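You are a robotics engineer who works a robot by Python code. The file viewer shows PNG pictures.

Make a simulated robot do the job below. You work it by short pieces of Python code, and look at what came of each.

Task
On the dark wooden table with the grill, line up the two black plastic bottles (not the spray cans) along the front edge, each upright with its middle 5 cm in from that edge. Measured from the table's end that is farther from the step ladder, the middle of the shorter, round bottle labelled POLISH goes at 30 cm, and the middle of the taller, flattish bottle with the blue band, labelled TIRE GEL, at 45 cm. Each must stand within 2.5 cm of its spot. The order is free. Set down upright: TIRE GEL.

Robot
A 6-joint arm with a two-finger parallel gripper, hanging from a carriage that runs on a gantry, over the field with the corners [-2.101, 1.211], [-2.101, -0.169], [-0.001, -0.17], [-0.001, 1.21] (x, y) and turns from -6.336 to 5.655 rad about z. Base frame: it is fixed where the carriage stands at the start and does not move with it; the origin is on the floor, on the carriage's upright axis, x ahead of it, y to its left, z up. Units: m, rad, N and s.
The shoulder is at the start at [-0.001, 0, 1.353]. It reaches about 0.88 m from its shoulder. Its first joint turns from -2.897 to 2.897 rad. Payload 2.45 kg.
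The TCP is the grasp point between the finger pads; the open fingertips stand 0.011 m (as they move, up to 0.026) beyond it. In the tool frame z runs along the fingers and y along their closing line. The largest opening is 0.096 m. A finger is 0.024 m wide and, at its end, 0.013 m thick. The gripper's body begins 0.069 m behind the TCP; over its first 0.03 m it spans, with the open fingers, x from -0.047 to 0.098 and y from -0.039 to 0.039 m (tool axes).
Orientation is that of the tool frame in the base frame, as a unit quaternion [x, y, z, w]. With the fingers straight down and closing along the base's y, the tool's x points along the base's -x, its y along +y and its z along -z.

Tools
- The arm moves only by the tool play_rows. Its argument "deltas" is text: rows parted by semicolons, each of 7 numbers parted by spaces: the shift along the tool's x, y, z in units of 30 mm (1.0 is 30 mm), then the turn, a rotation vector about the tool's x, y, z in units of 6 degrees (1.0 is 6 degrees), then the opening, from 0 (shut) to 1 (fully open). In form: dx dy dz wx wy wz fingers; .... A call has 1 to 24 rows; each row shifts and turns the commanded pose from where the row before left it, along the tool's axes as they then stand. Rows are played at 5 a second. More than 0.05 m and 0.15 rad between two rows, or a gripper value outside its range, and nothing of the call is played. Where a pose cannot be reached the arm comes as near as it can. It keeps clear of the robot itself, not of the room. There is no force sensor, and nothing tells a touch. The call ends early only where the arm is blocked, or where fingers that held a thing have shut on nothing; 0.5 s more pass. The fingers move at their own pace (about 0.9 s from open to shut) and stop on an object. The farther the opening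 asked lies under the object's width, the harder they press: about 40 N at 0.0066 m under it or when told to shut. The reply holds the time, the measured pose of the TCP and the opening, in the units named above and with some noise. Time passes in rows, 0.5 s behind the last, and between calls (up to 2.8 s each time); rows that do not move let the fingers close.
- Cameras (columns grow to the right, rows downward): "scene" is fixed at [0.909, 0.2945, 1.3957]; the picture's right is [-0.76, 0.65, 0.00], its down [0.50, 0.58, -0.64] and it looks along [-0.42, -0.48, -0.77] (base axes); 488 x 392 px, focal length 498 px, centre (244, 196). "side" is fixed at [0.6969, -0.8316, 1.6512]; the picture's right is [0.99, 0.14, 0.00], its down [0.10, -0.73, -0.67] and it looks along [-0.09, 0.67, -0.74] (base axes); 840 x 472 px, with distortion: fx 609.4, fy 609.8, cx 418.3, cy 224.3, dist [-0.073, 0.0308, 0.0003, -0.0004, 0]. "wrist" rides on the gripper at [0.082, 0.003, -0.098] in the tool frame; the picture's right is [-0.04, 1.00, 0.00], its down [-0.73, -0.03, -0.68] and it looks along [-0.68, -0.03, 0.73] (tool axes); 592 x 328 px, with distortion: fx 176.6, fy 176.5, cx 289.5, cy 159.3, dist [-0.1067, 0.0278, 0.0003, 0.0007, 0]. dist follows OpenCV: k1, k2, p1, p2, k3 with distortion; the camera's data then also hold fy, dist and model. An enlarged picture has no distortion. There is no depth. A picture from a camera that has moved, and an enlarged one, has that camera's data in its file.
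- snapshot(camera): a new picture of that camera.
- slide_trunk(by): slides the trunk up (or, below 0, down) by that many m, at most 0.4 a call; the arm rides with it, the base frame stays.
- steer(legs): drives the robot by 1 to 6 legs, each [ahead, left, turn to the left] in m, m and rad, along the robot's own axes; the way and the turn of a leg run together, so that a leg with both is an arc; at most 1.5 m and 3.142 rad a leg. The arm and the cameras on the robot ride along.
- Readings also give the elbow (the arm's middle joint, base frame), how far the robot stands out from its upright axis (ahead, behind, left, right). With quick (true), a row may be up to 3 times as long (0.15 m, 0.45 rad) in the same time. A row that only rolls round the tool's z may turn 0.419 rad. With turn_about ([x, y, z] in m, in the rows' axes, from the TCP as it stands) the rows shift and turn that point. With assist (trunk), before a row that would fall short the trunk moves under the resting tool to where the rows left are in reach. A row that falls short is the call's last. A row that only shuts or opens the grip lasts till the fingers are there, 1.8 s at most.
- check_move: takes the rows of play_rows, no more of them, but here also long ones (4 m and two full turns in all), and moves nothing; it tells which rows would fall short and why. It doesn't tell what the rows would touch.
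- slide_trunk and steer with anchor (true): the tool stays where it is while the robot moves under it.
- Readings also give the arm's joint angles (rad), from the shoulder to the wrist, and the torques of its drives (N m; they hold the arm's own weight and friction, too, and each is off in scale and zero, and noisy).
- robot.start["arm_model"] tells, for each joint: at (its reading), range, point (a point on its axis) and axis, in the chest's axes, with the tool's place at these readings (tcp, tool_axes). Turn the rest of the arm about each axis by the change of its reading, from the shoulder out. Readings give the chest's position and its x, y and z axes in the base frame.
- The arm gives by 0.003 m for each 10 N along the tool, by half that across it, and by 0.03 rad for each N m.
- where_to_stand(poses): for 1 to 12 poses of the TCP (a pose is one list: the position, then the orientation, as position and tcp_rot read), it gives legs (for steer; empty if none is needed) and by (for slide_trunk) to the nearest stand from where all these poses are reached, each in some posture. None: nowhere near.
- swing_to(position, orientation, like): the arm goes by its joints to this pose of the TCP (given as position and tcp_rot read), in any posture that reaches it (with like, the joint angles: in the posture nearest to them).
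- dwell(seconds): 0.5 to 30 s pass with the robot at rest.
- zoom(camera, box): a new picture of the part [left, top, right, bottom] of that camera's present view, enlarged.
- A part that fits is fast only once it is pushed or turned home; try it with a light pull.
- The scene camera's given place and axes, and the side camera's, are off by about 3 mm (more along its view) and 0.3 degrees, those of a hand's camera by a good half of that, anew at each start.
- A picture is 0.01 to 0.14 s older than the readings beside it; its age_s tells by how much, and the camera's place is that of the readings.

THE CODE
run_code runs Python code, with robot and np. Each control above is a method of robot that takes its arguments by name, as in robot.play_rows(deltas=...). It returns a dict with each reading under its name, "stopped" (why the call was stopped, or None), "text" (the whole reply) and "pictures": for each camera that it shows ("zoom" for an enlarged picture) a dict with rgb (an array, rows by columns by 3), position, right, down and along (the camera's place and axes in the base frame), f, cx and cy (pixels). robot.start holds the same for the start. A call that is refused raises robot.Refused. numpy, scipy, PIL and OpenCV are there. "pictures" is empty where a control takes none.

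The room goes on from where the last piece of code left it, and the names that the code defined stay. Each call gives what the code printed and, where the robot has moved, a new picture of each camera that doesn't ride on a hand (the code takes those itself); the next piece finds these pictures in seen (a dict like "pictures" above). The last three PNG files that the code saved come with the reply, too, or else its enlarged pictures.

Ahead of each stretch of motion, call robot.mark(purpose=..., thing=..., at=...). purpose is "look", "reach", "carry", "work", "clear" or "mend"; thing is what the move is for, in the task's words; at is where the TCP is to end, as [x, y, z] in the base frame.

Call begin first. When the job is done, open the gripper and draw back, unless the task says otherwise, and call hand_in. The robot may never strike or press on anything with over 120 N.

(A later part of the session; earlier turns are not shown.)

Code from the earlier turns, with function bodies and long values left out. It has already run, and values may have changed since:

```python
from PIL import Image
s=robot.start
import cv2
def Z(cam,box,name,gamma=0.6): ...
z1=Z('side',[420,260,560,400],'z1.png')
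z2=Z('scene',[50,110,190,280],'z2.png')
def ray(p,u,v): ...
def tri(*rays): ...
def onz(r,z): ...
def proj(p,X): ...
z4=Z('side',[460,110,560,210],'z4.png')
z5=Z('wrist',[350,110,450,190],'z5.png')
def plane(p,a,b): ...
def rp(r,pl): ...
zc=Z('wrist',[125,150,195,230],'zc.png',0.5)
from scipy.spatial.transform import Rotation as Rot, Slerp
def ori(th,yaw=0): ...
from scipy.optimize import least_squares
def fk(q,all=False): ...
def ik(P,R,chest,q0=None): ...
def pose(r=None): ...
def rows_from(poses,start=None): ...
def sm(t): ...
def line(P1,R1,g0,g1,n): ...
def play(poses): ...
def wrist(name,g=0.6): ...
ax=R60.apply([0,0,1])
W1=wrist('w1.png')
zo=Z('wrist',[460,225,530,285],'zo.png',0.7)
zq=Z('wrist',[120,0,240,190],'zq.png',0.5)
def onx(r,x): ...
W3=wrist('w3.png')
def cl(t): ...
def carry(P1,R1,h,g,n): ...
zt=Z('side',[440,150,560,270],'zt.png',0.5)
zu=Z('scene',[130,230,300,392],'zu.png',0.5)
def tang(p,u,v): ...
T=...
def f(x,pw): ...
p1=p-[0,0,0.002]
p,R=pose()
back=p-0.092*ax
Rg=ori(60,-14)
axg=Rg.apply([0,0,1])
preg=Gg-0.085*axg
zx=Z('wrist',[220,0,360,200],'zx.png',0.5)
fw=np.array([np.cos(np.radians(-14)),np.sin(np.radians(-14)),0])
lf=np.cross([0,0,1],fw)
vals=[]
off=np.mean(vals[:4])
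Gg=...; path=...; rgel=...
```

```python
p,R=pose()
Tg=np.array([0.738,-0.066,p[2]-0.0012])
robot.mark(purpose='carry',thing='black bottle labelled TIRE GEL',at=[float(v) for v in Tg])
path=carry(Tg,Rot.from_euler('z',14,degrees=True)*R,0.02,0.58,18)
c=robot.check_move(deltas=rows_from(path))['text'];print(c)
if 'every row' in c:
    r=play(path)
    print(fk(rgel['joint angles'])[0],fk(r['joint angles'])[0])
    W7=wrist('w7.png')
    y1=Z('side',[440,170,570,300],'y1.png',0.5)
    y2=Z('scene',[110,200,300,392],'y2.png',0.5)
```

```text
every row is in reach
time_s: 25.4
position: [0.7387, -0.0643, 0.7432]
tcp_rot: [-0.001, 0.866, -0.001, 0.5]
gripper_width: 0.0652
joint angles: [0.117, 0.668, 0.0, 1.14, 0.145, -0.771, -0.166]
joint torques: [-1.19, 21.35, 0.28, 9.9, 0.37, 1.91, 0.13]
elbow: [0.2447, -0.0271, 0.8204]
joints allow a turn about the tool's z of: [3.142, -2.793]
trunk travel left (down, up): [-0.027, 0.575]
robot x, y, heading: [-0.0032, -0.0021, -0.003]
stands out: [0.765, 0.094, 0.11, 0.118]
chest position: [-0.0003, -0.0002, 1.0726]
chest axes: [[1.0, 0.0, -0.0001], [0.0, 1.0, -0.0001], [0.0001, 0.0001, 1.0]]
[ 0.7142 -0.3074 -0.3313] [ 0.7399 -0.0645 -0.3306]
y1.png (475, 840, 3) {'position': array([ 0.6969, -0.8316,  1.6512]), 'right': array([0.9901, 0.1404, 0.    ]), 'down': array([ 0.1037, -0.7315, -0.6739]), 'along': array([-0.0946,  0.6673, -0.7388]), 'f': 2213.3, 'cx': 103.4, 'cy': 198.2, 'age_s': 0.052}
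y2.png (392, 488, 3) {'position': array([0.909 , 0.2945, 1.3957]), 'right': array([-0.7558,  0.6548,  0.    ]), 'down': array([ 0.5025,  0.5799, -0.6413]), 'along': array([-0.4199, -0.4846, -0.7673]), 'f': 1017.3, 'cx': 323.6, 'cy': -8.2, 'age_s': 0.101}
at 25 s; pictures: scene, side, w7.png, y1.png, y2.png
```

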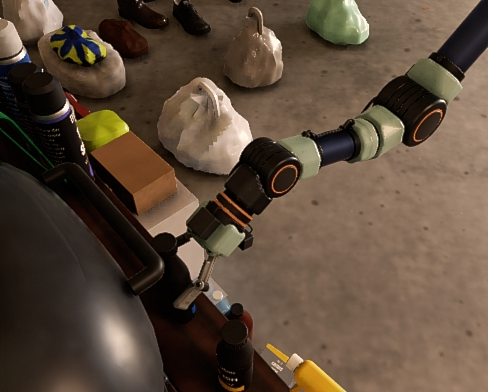

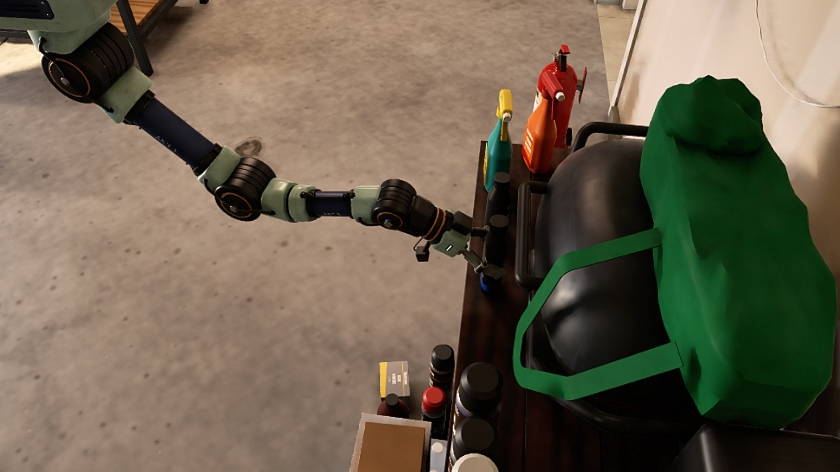

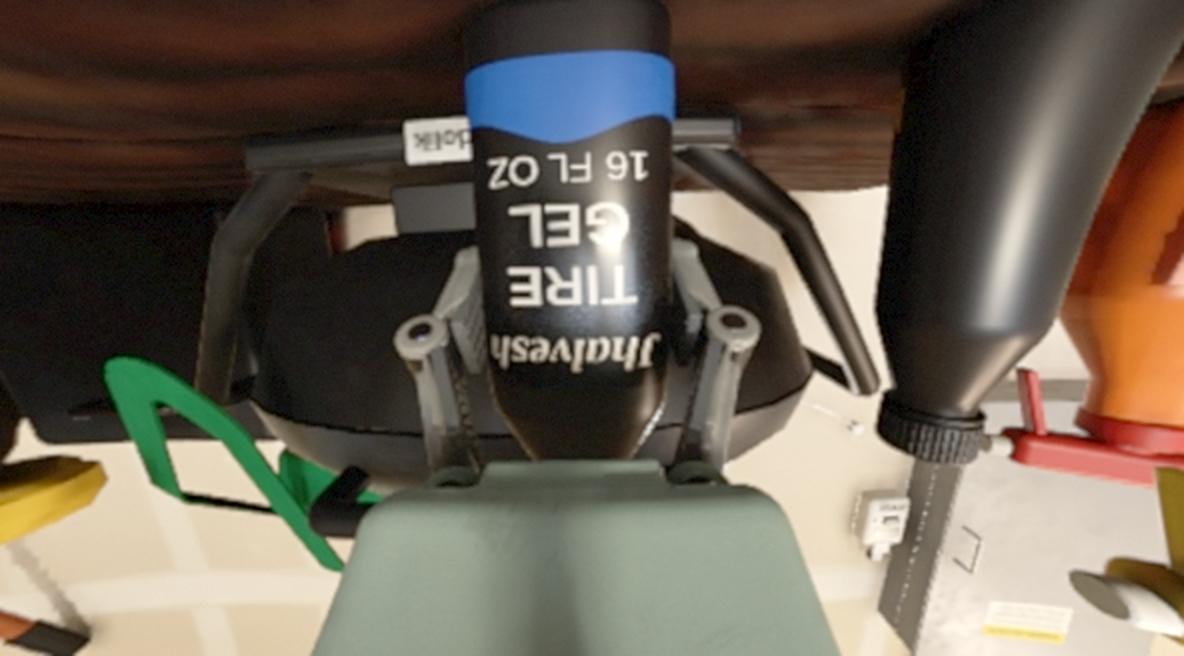

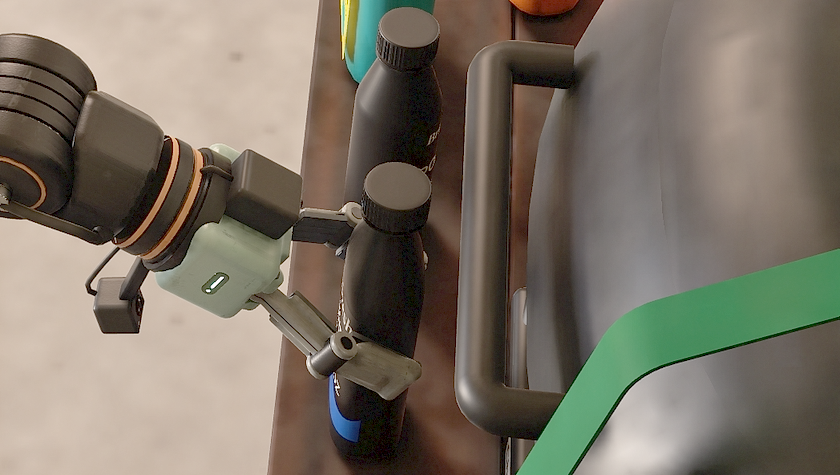

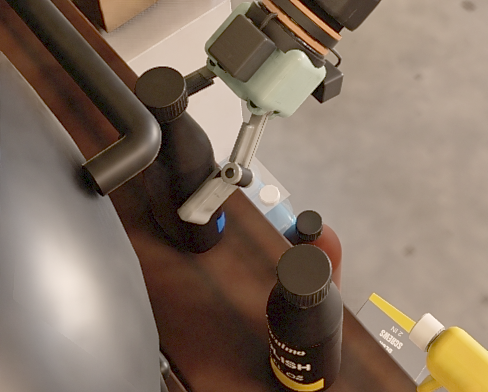

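```python
X,e=tri(ray(y1,397,185),ray(y2,160,86));print('gel cap',X,e)
print('polish cap',tri(ray(y1,409,27),ray(y2,304,269)))
assert np.linalg.norm(X[:2]-[0.738,-0.067])<0.01
p,R=pose()
p1=p-[0,0,0.0014]
robot.mark(purpose='carry',thing='black bottle labelled TIRE GEL',at=[float(v) for v in p1])
play([(p1,R,0.58)])
p,R=pose()
back=p-0.17*ax
robot.mark(purpose='clear',thing='black bottle labelled TIRE GEL',at=[float(v) for v in back])
play([(p,R,1.0)]+line(back,R,1,1,8))
W8=wrist('w8.png')
y3=Z('side',[430,125,580,305],'y3.png',0.5)
y4=Z('scene',[110,200,300,392],'y4.png',0.5)
```

```text
gel cap [ 0.7379 -0.0675  0.8374] [0.001, 0.001]
polish cap (array([0.7399, 0.0824, 0.8063]), [0.0011, 0.0011])
time_s: 25.8
position: [0.7386, -0.0642, 0.7432]
tcp_rot: [-0.001, 0.866, -0.002, 0.499]
gripper_width: 0.0652
joint angles: [0.117, 0.667, 0.0, 1.141, 0.143, -0.77, -0.166]
joint torques: [-0.81, 17.71, -0.07, 6.55, 0.2, 1.0, 0.13]
elbow: [0.2447, -0.0271, 0.8204]
joints allow a turn about the tool's z of: [3.142, -2.793]
trunk travel left (down, up): [-0.027, 0.575]
robot x, y, heading: [-0.0032, -0.0021, -0.003]
stands out: [0.764, 0.094, 0.11, 0.118]
chest position: [-0.0002, -0.0001, 1.0727]
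chest axes: [[1.0, 0.0, -0.0001], [0.0, 1.0, 0.0], [0.0001, 0.0, 1.0]]
time_s: 28.5
position: [0.591, -0.0649, 0.8251]
tcp_rot: [0.0, 0.866, -0.002, 0.5]
gripper_width: 0.096
joint angles: [0.159, 0.361, 0.0, 1.962, 0.141, -1.286, -0.124]
joint torques: [-0.5, 14.75, 0.29, 6.72, 0.31, 1.32, 0.03]
elbow: [0.1554, -0.025, 0.7554]
joints allow a turn about the tool's z of: [3.142, -2.793]
trunk travel left (down, up): [-0.027, 0.575]
robot x, y, heading: [-0.0032, -0.0021, -0.003]
stands out: [0.608, 0.094, 0.11, 0.134]
chest position: [-0.0002, -0.0001, 1.0726]
chest axes: [[1.0, 0.0, 0.0], [0.0, 1.0, 0.0], [0.0, 0.0, 1.0]]
y3.png (475, 840, 3) {'position': array([ 0.6969, -0.8316,  1.6512]), 'right': array([0.9901, 0.1404, 0.    ]), 'down': array([ 0.1037, -0.7315, -0.6739]), 'along': array([-0.0946,  0.6673, -0.7388]), 'f': 1596.3, 'cx': 191.2, 'cy': 261.8, 'age_s': 0.094}
y4.png (392, 488, 3) {'position': array([0.909 , 0.2945, 1.3957]), 'right': array([-0.7558,  0.6548,  0.    ]), 'down': array([ 0.5025,  0.5799, -0.6413]), 'along': array([-0.4199, -0.4846, -0.7673]), 'f': 1017.3, 'cx': 323.6, 'cy': -8.2, 'age_s': 0.077}
at 29 s; pictures: scene, side, w8.png, y3.png, y4.png
```

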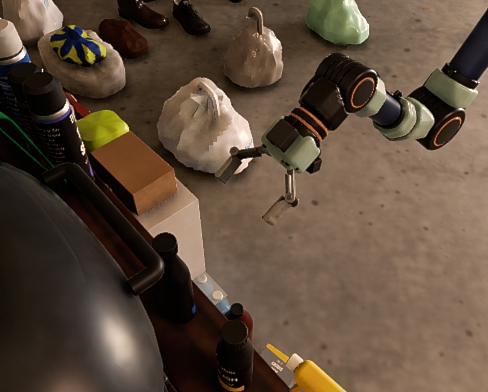

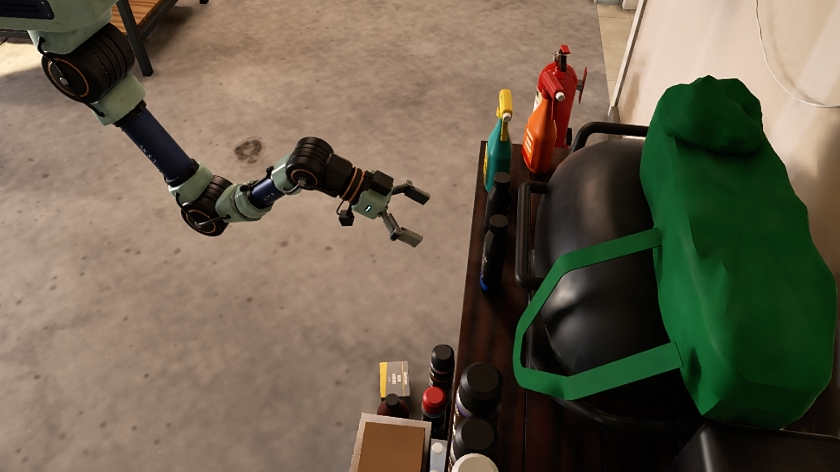

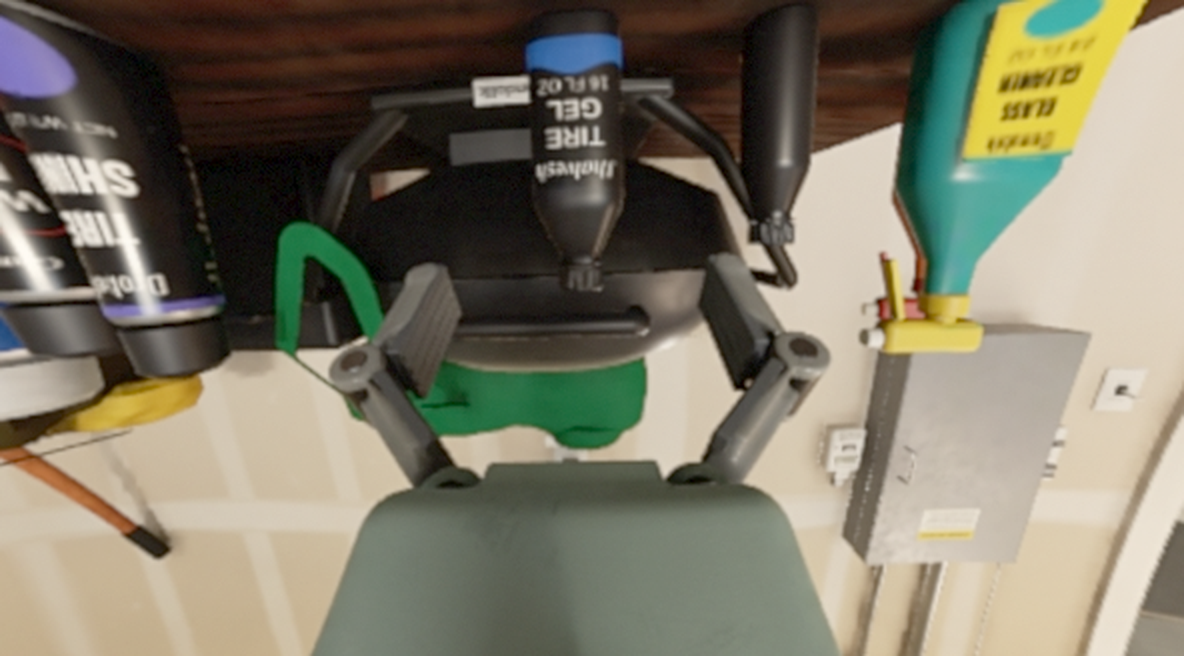

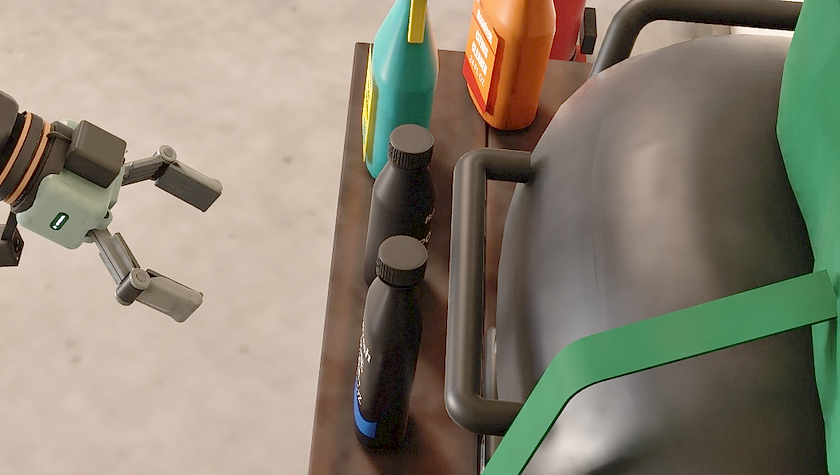

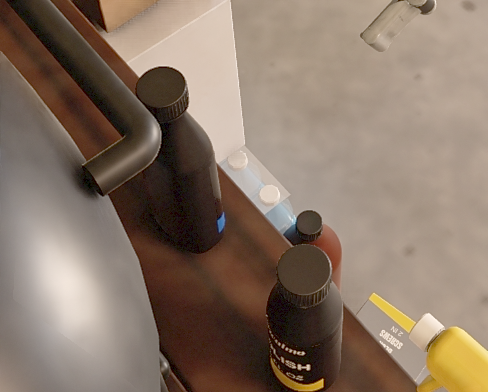

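```python
Cc=tri(ray(z4,281,147),ray(z5,364,168),ray(zo,371,183))[0]
for n,a,b in [('POLISH',(412,139),(304,269)),('GEL',(403,253),(162,86))]:
    X,e=tri(ray(y3,*a),ray(y4,*b));print(n,X,e,'from end',round(Cc[1]-X[1],4),'from edge',round(X[0]-Cc[0],4))
for c in ('side','scene'):
    d=np.abs(cv2.GaussianBlur(seen[c]['rgb'],(3,3),0).astype(int)-cv2.GaussianBlur(s['pictures'][c]['rgb'],(3,3),0)).max(2)
    Image.fromarray(np.clip(d*5,0,255).astype(np.uint8)).save('d_'+c+'.png')
```

```text
POLISH [0.74   0.0823 0.8059] [0.0009, 0.0009] from end 0.2999 from edge 0.0527
GEL [ 0.7373 -0.0672  0.8367] [0.0004, 0.0004] from end 0.4494 from edge 0.05
at 29 s; pictures: d_side.png, d_scene.png
```

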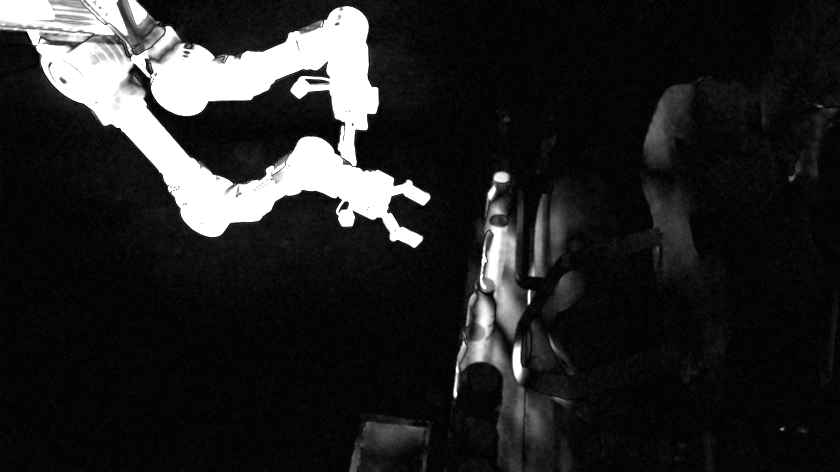

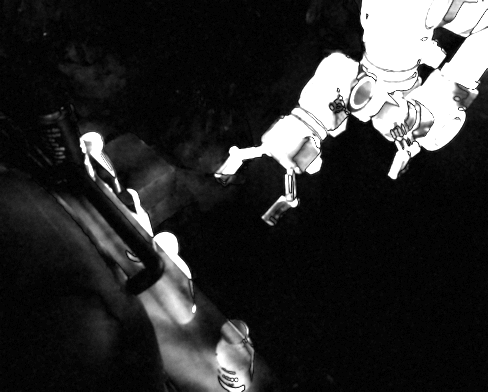

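Request:
hand_in()

```text
Handed in.
```

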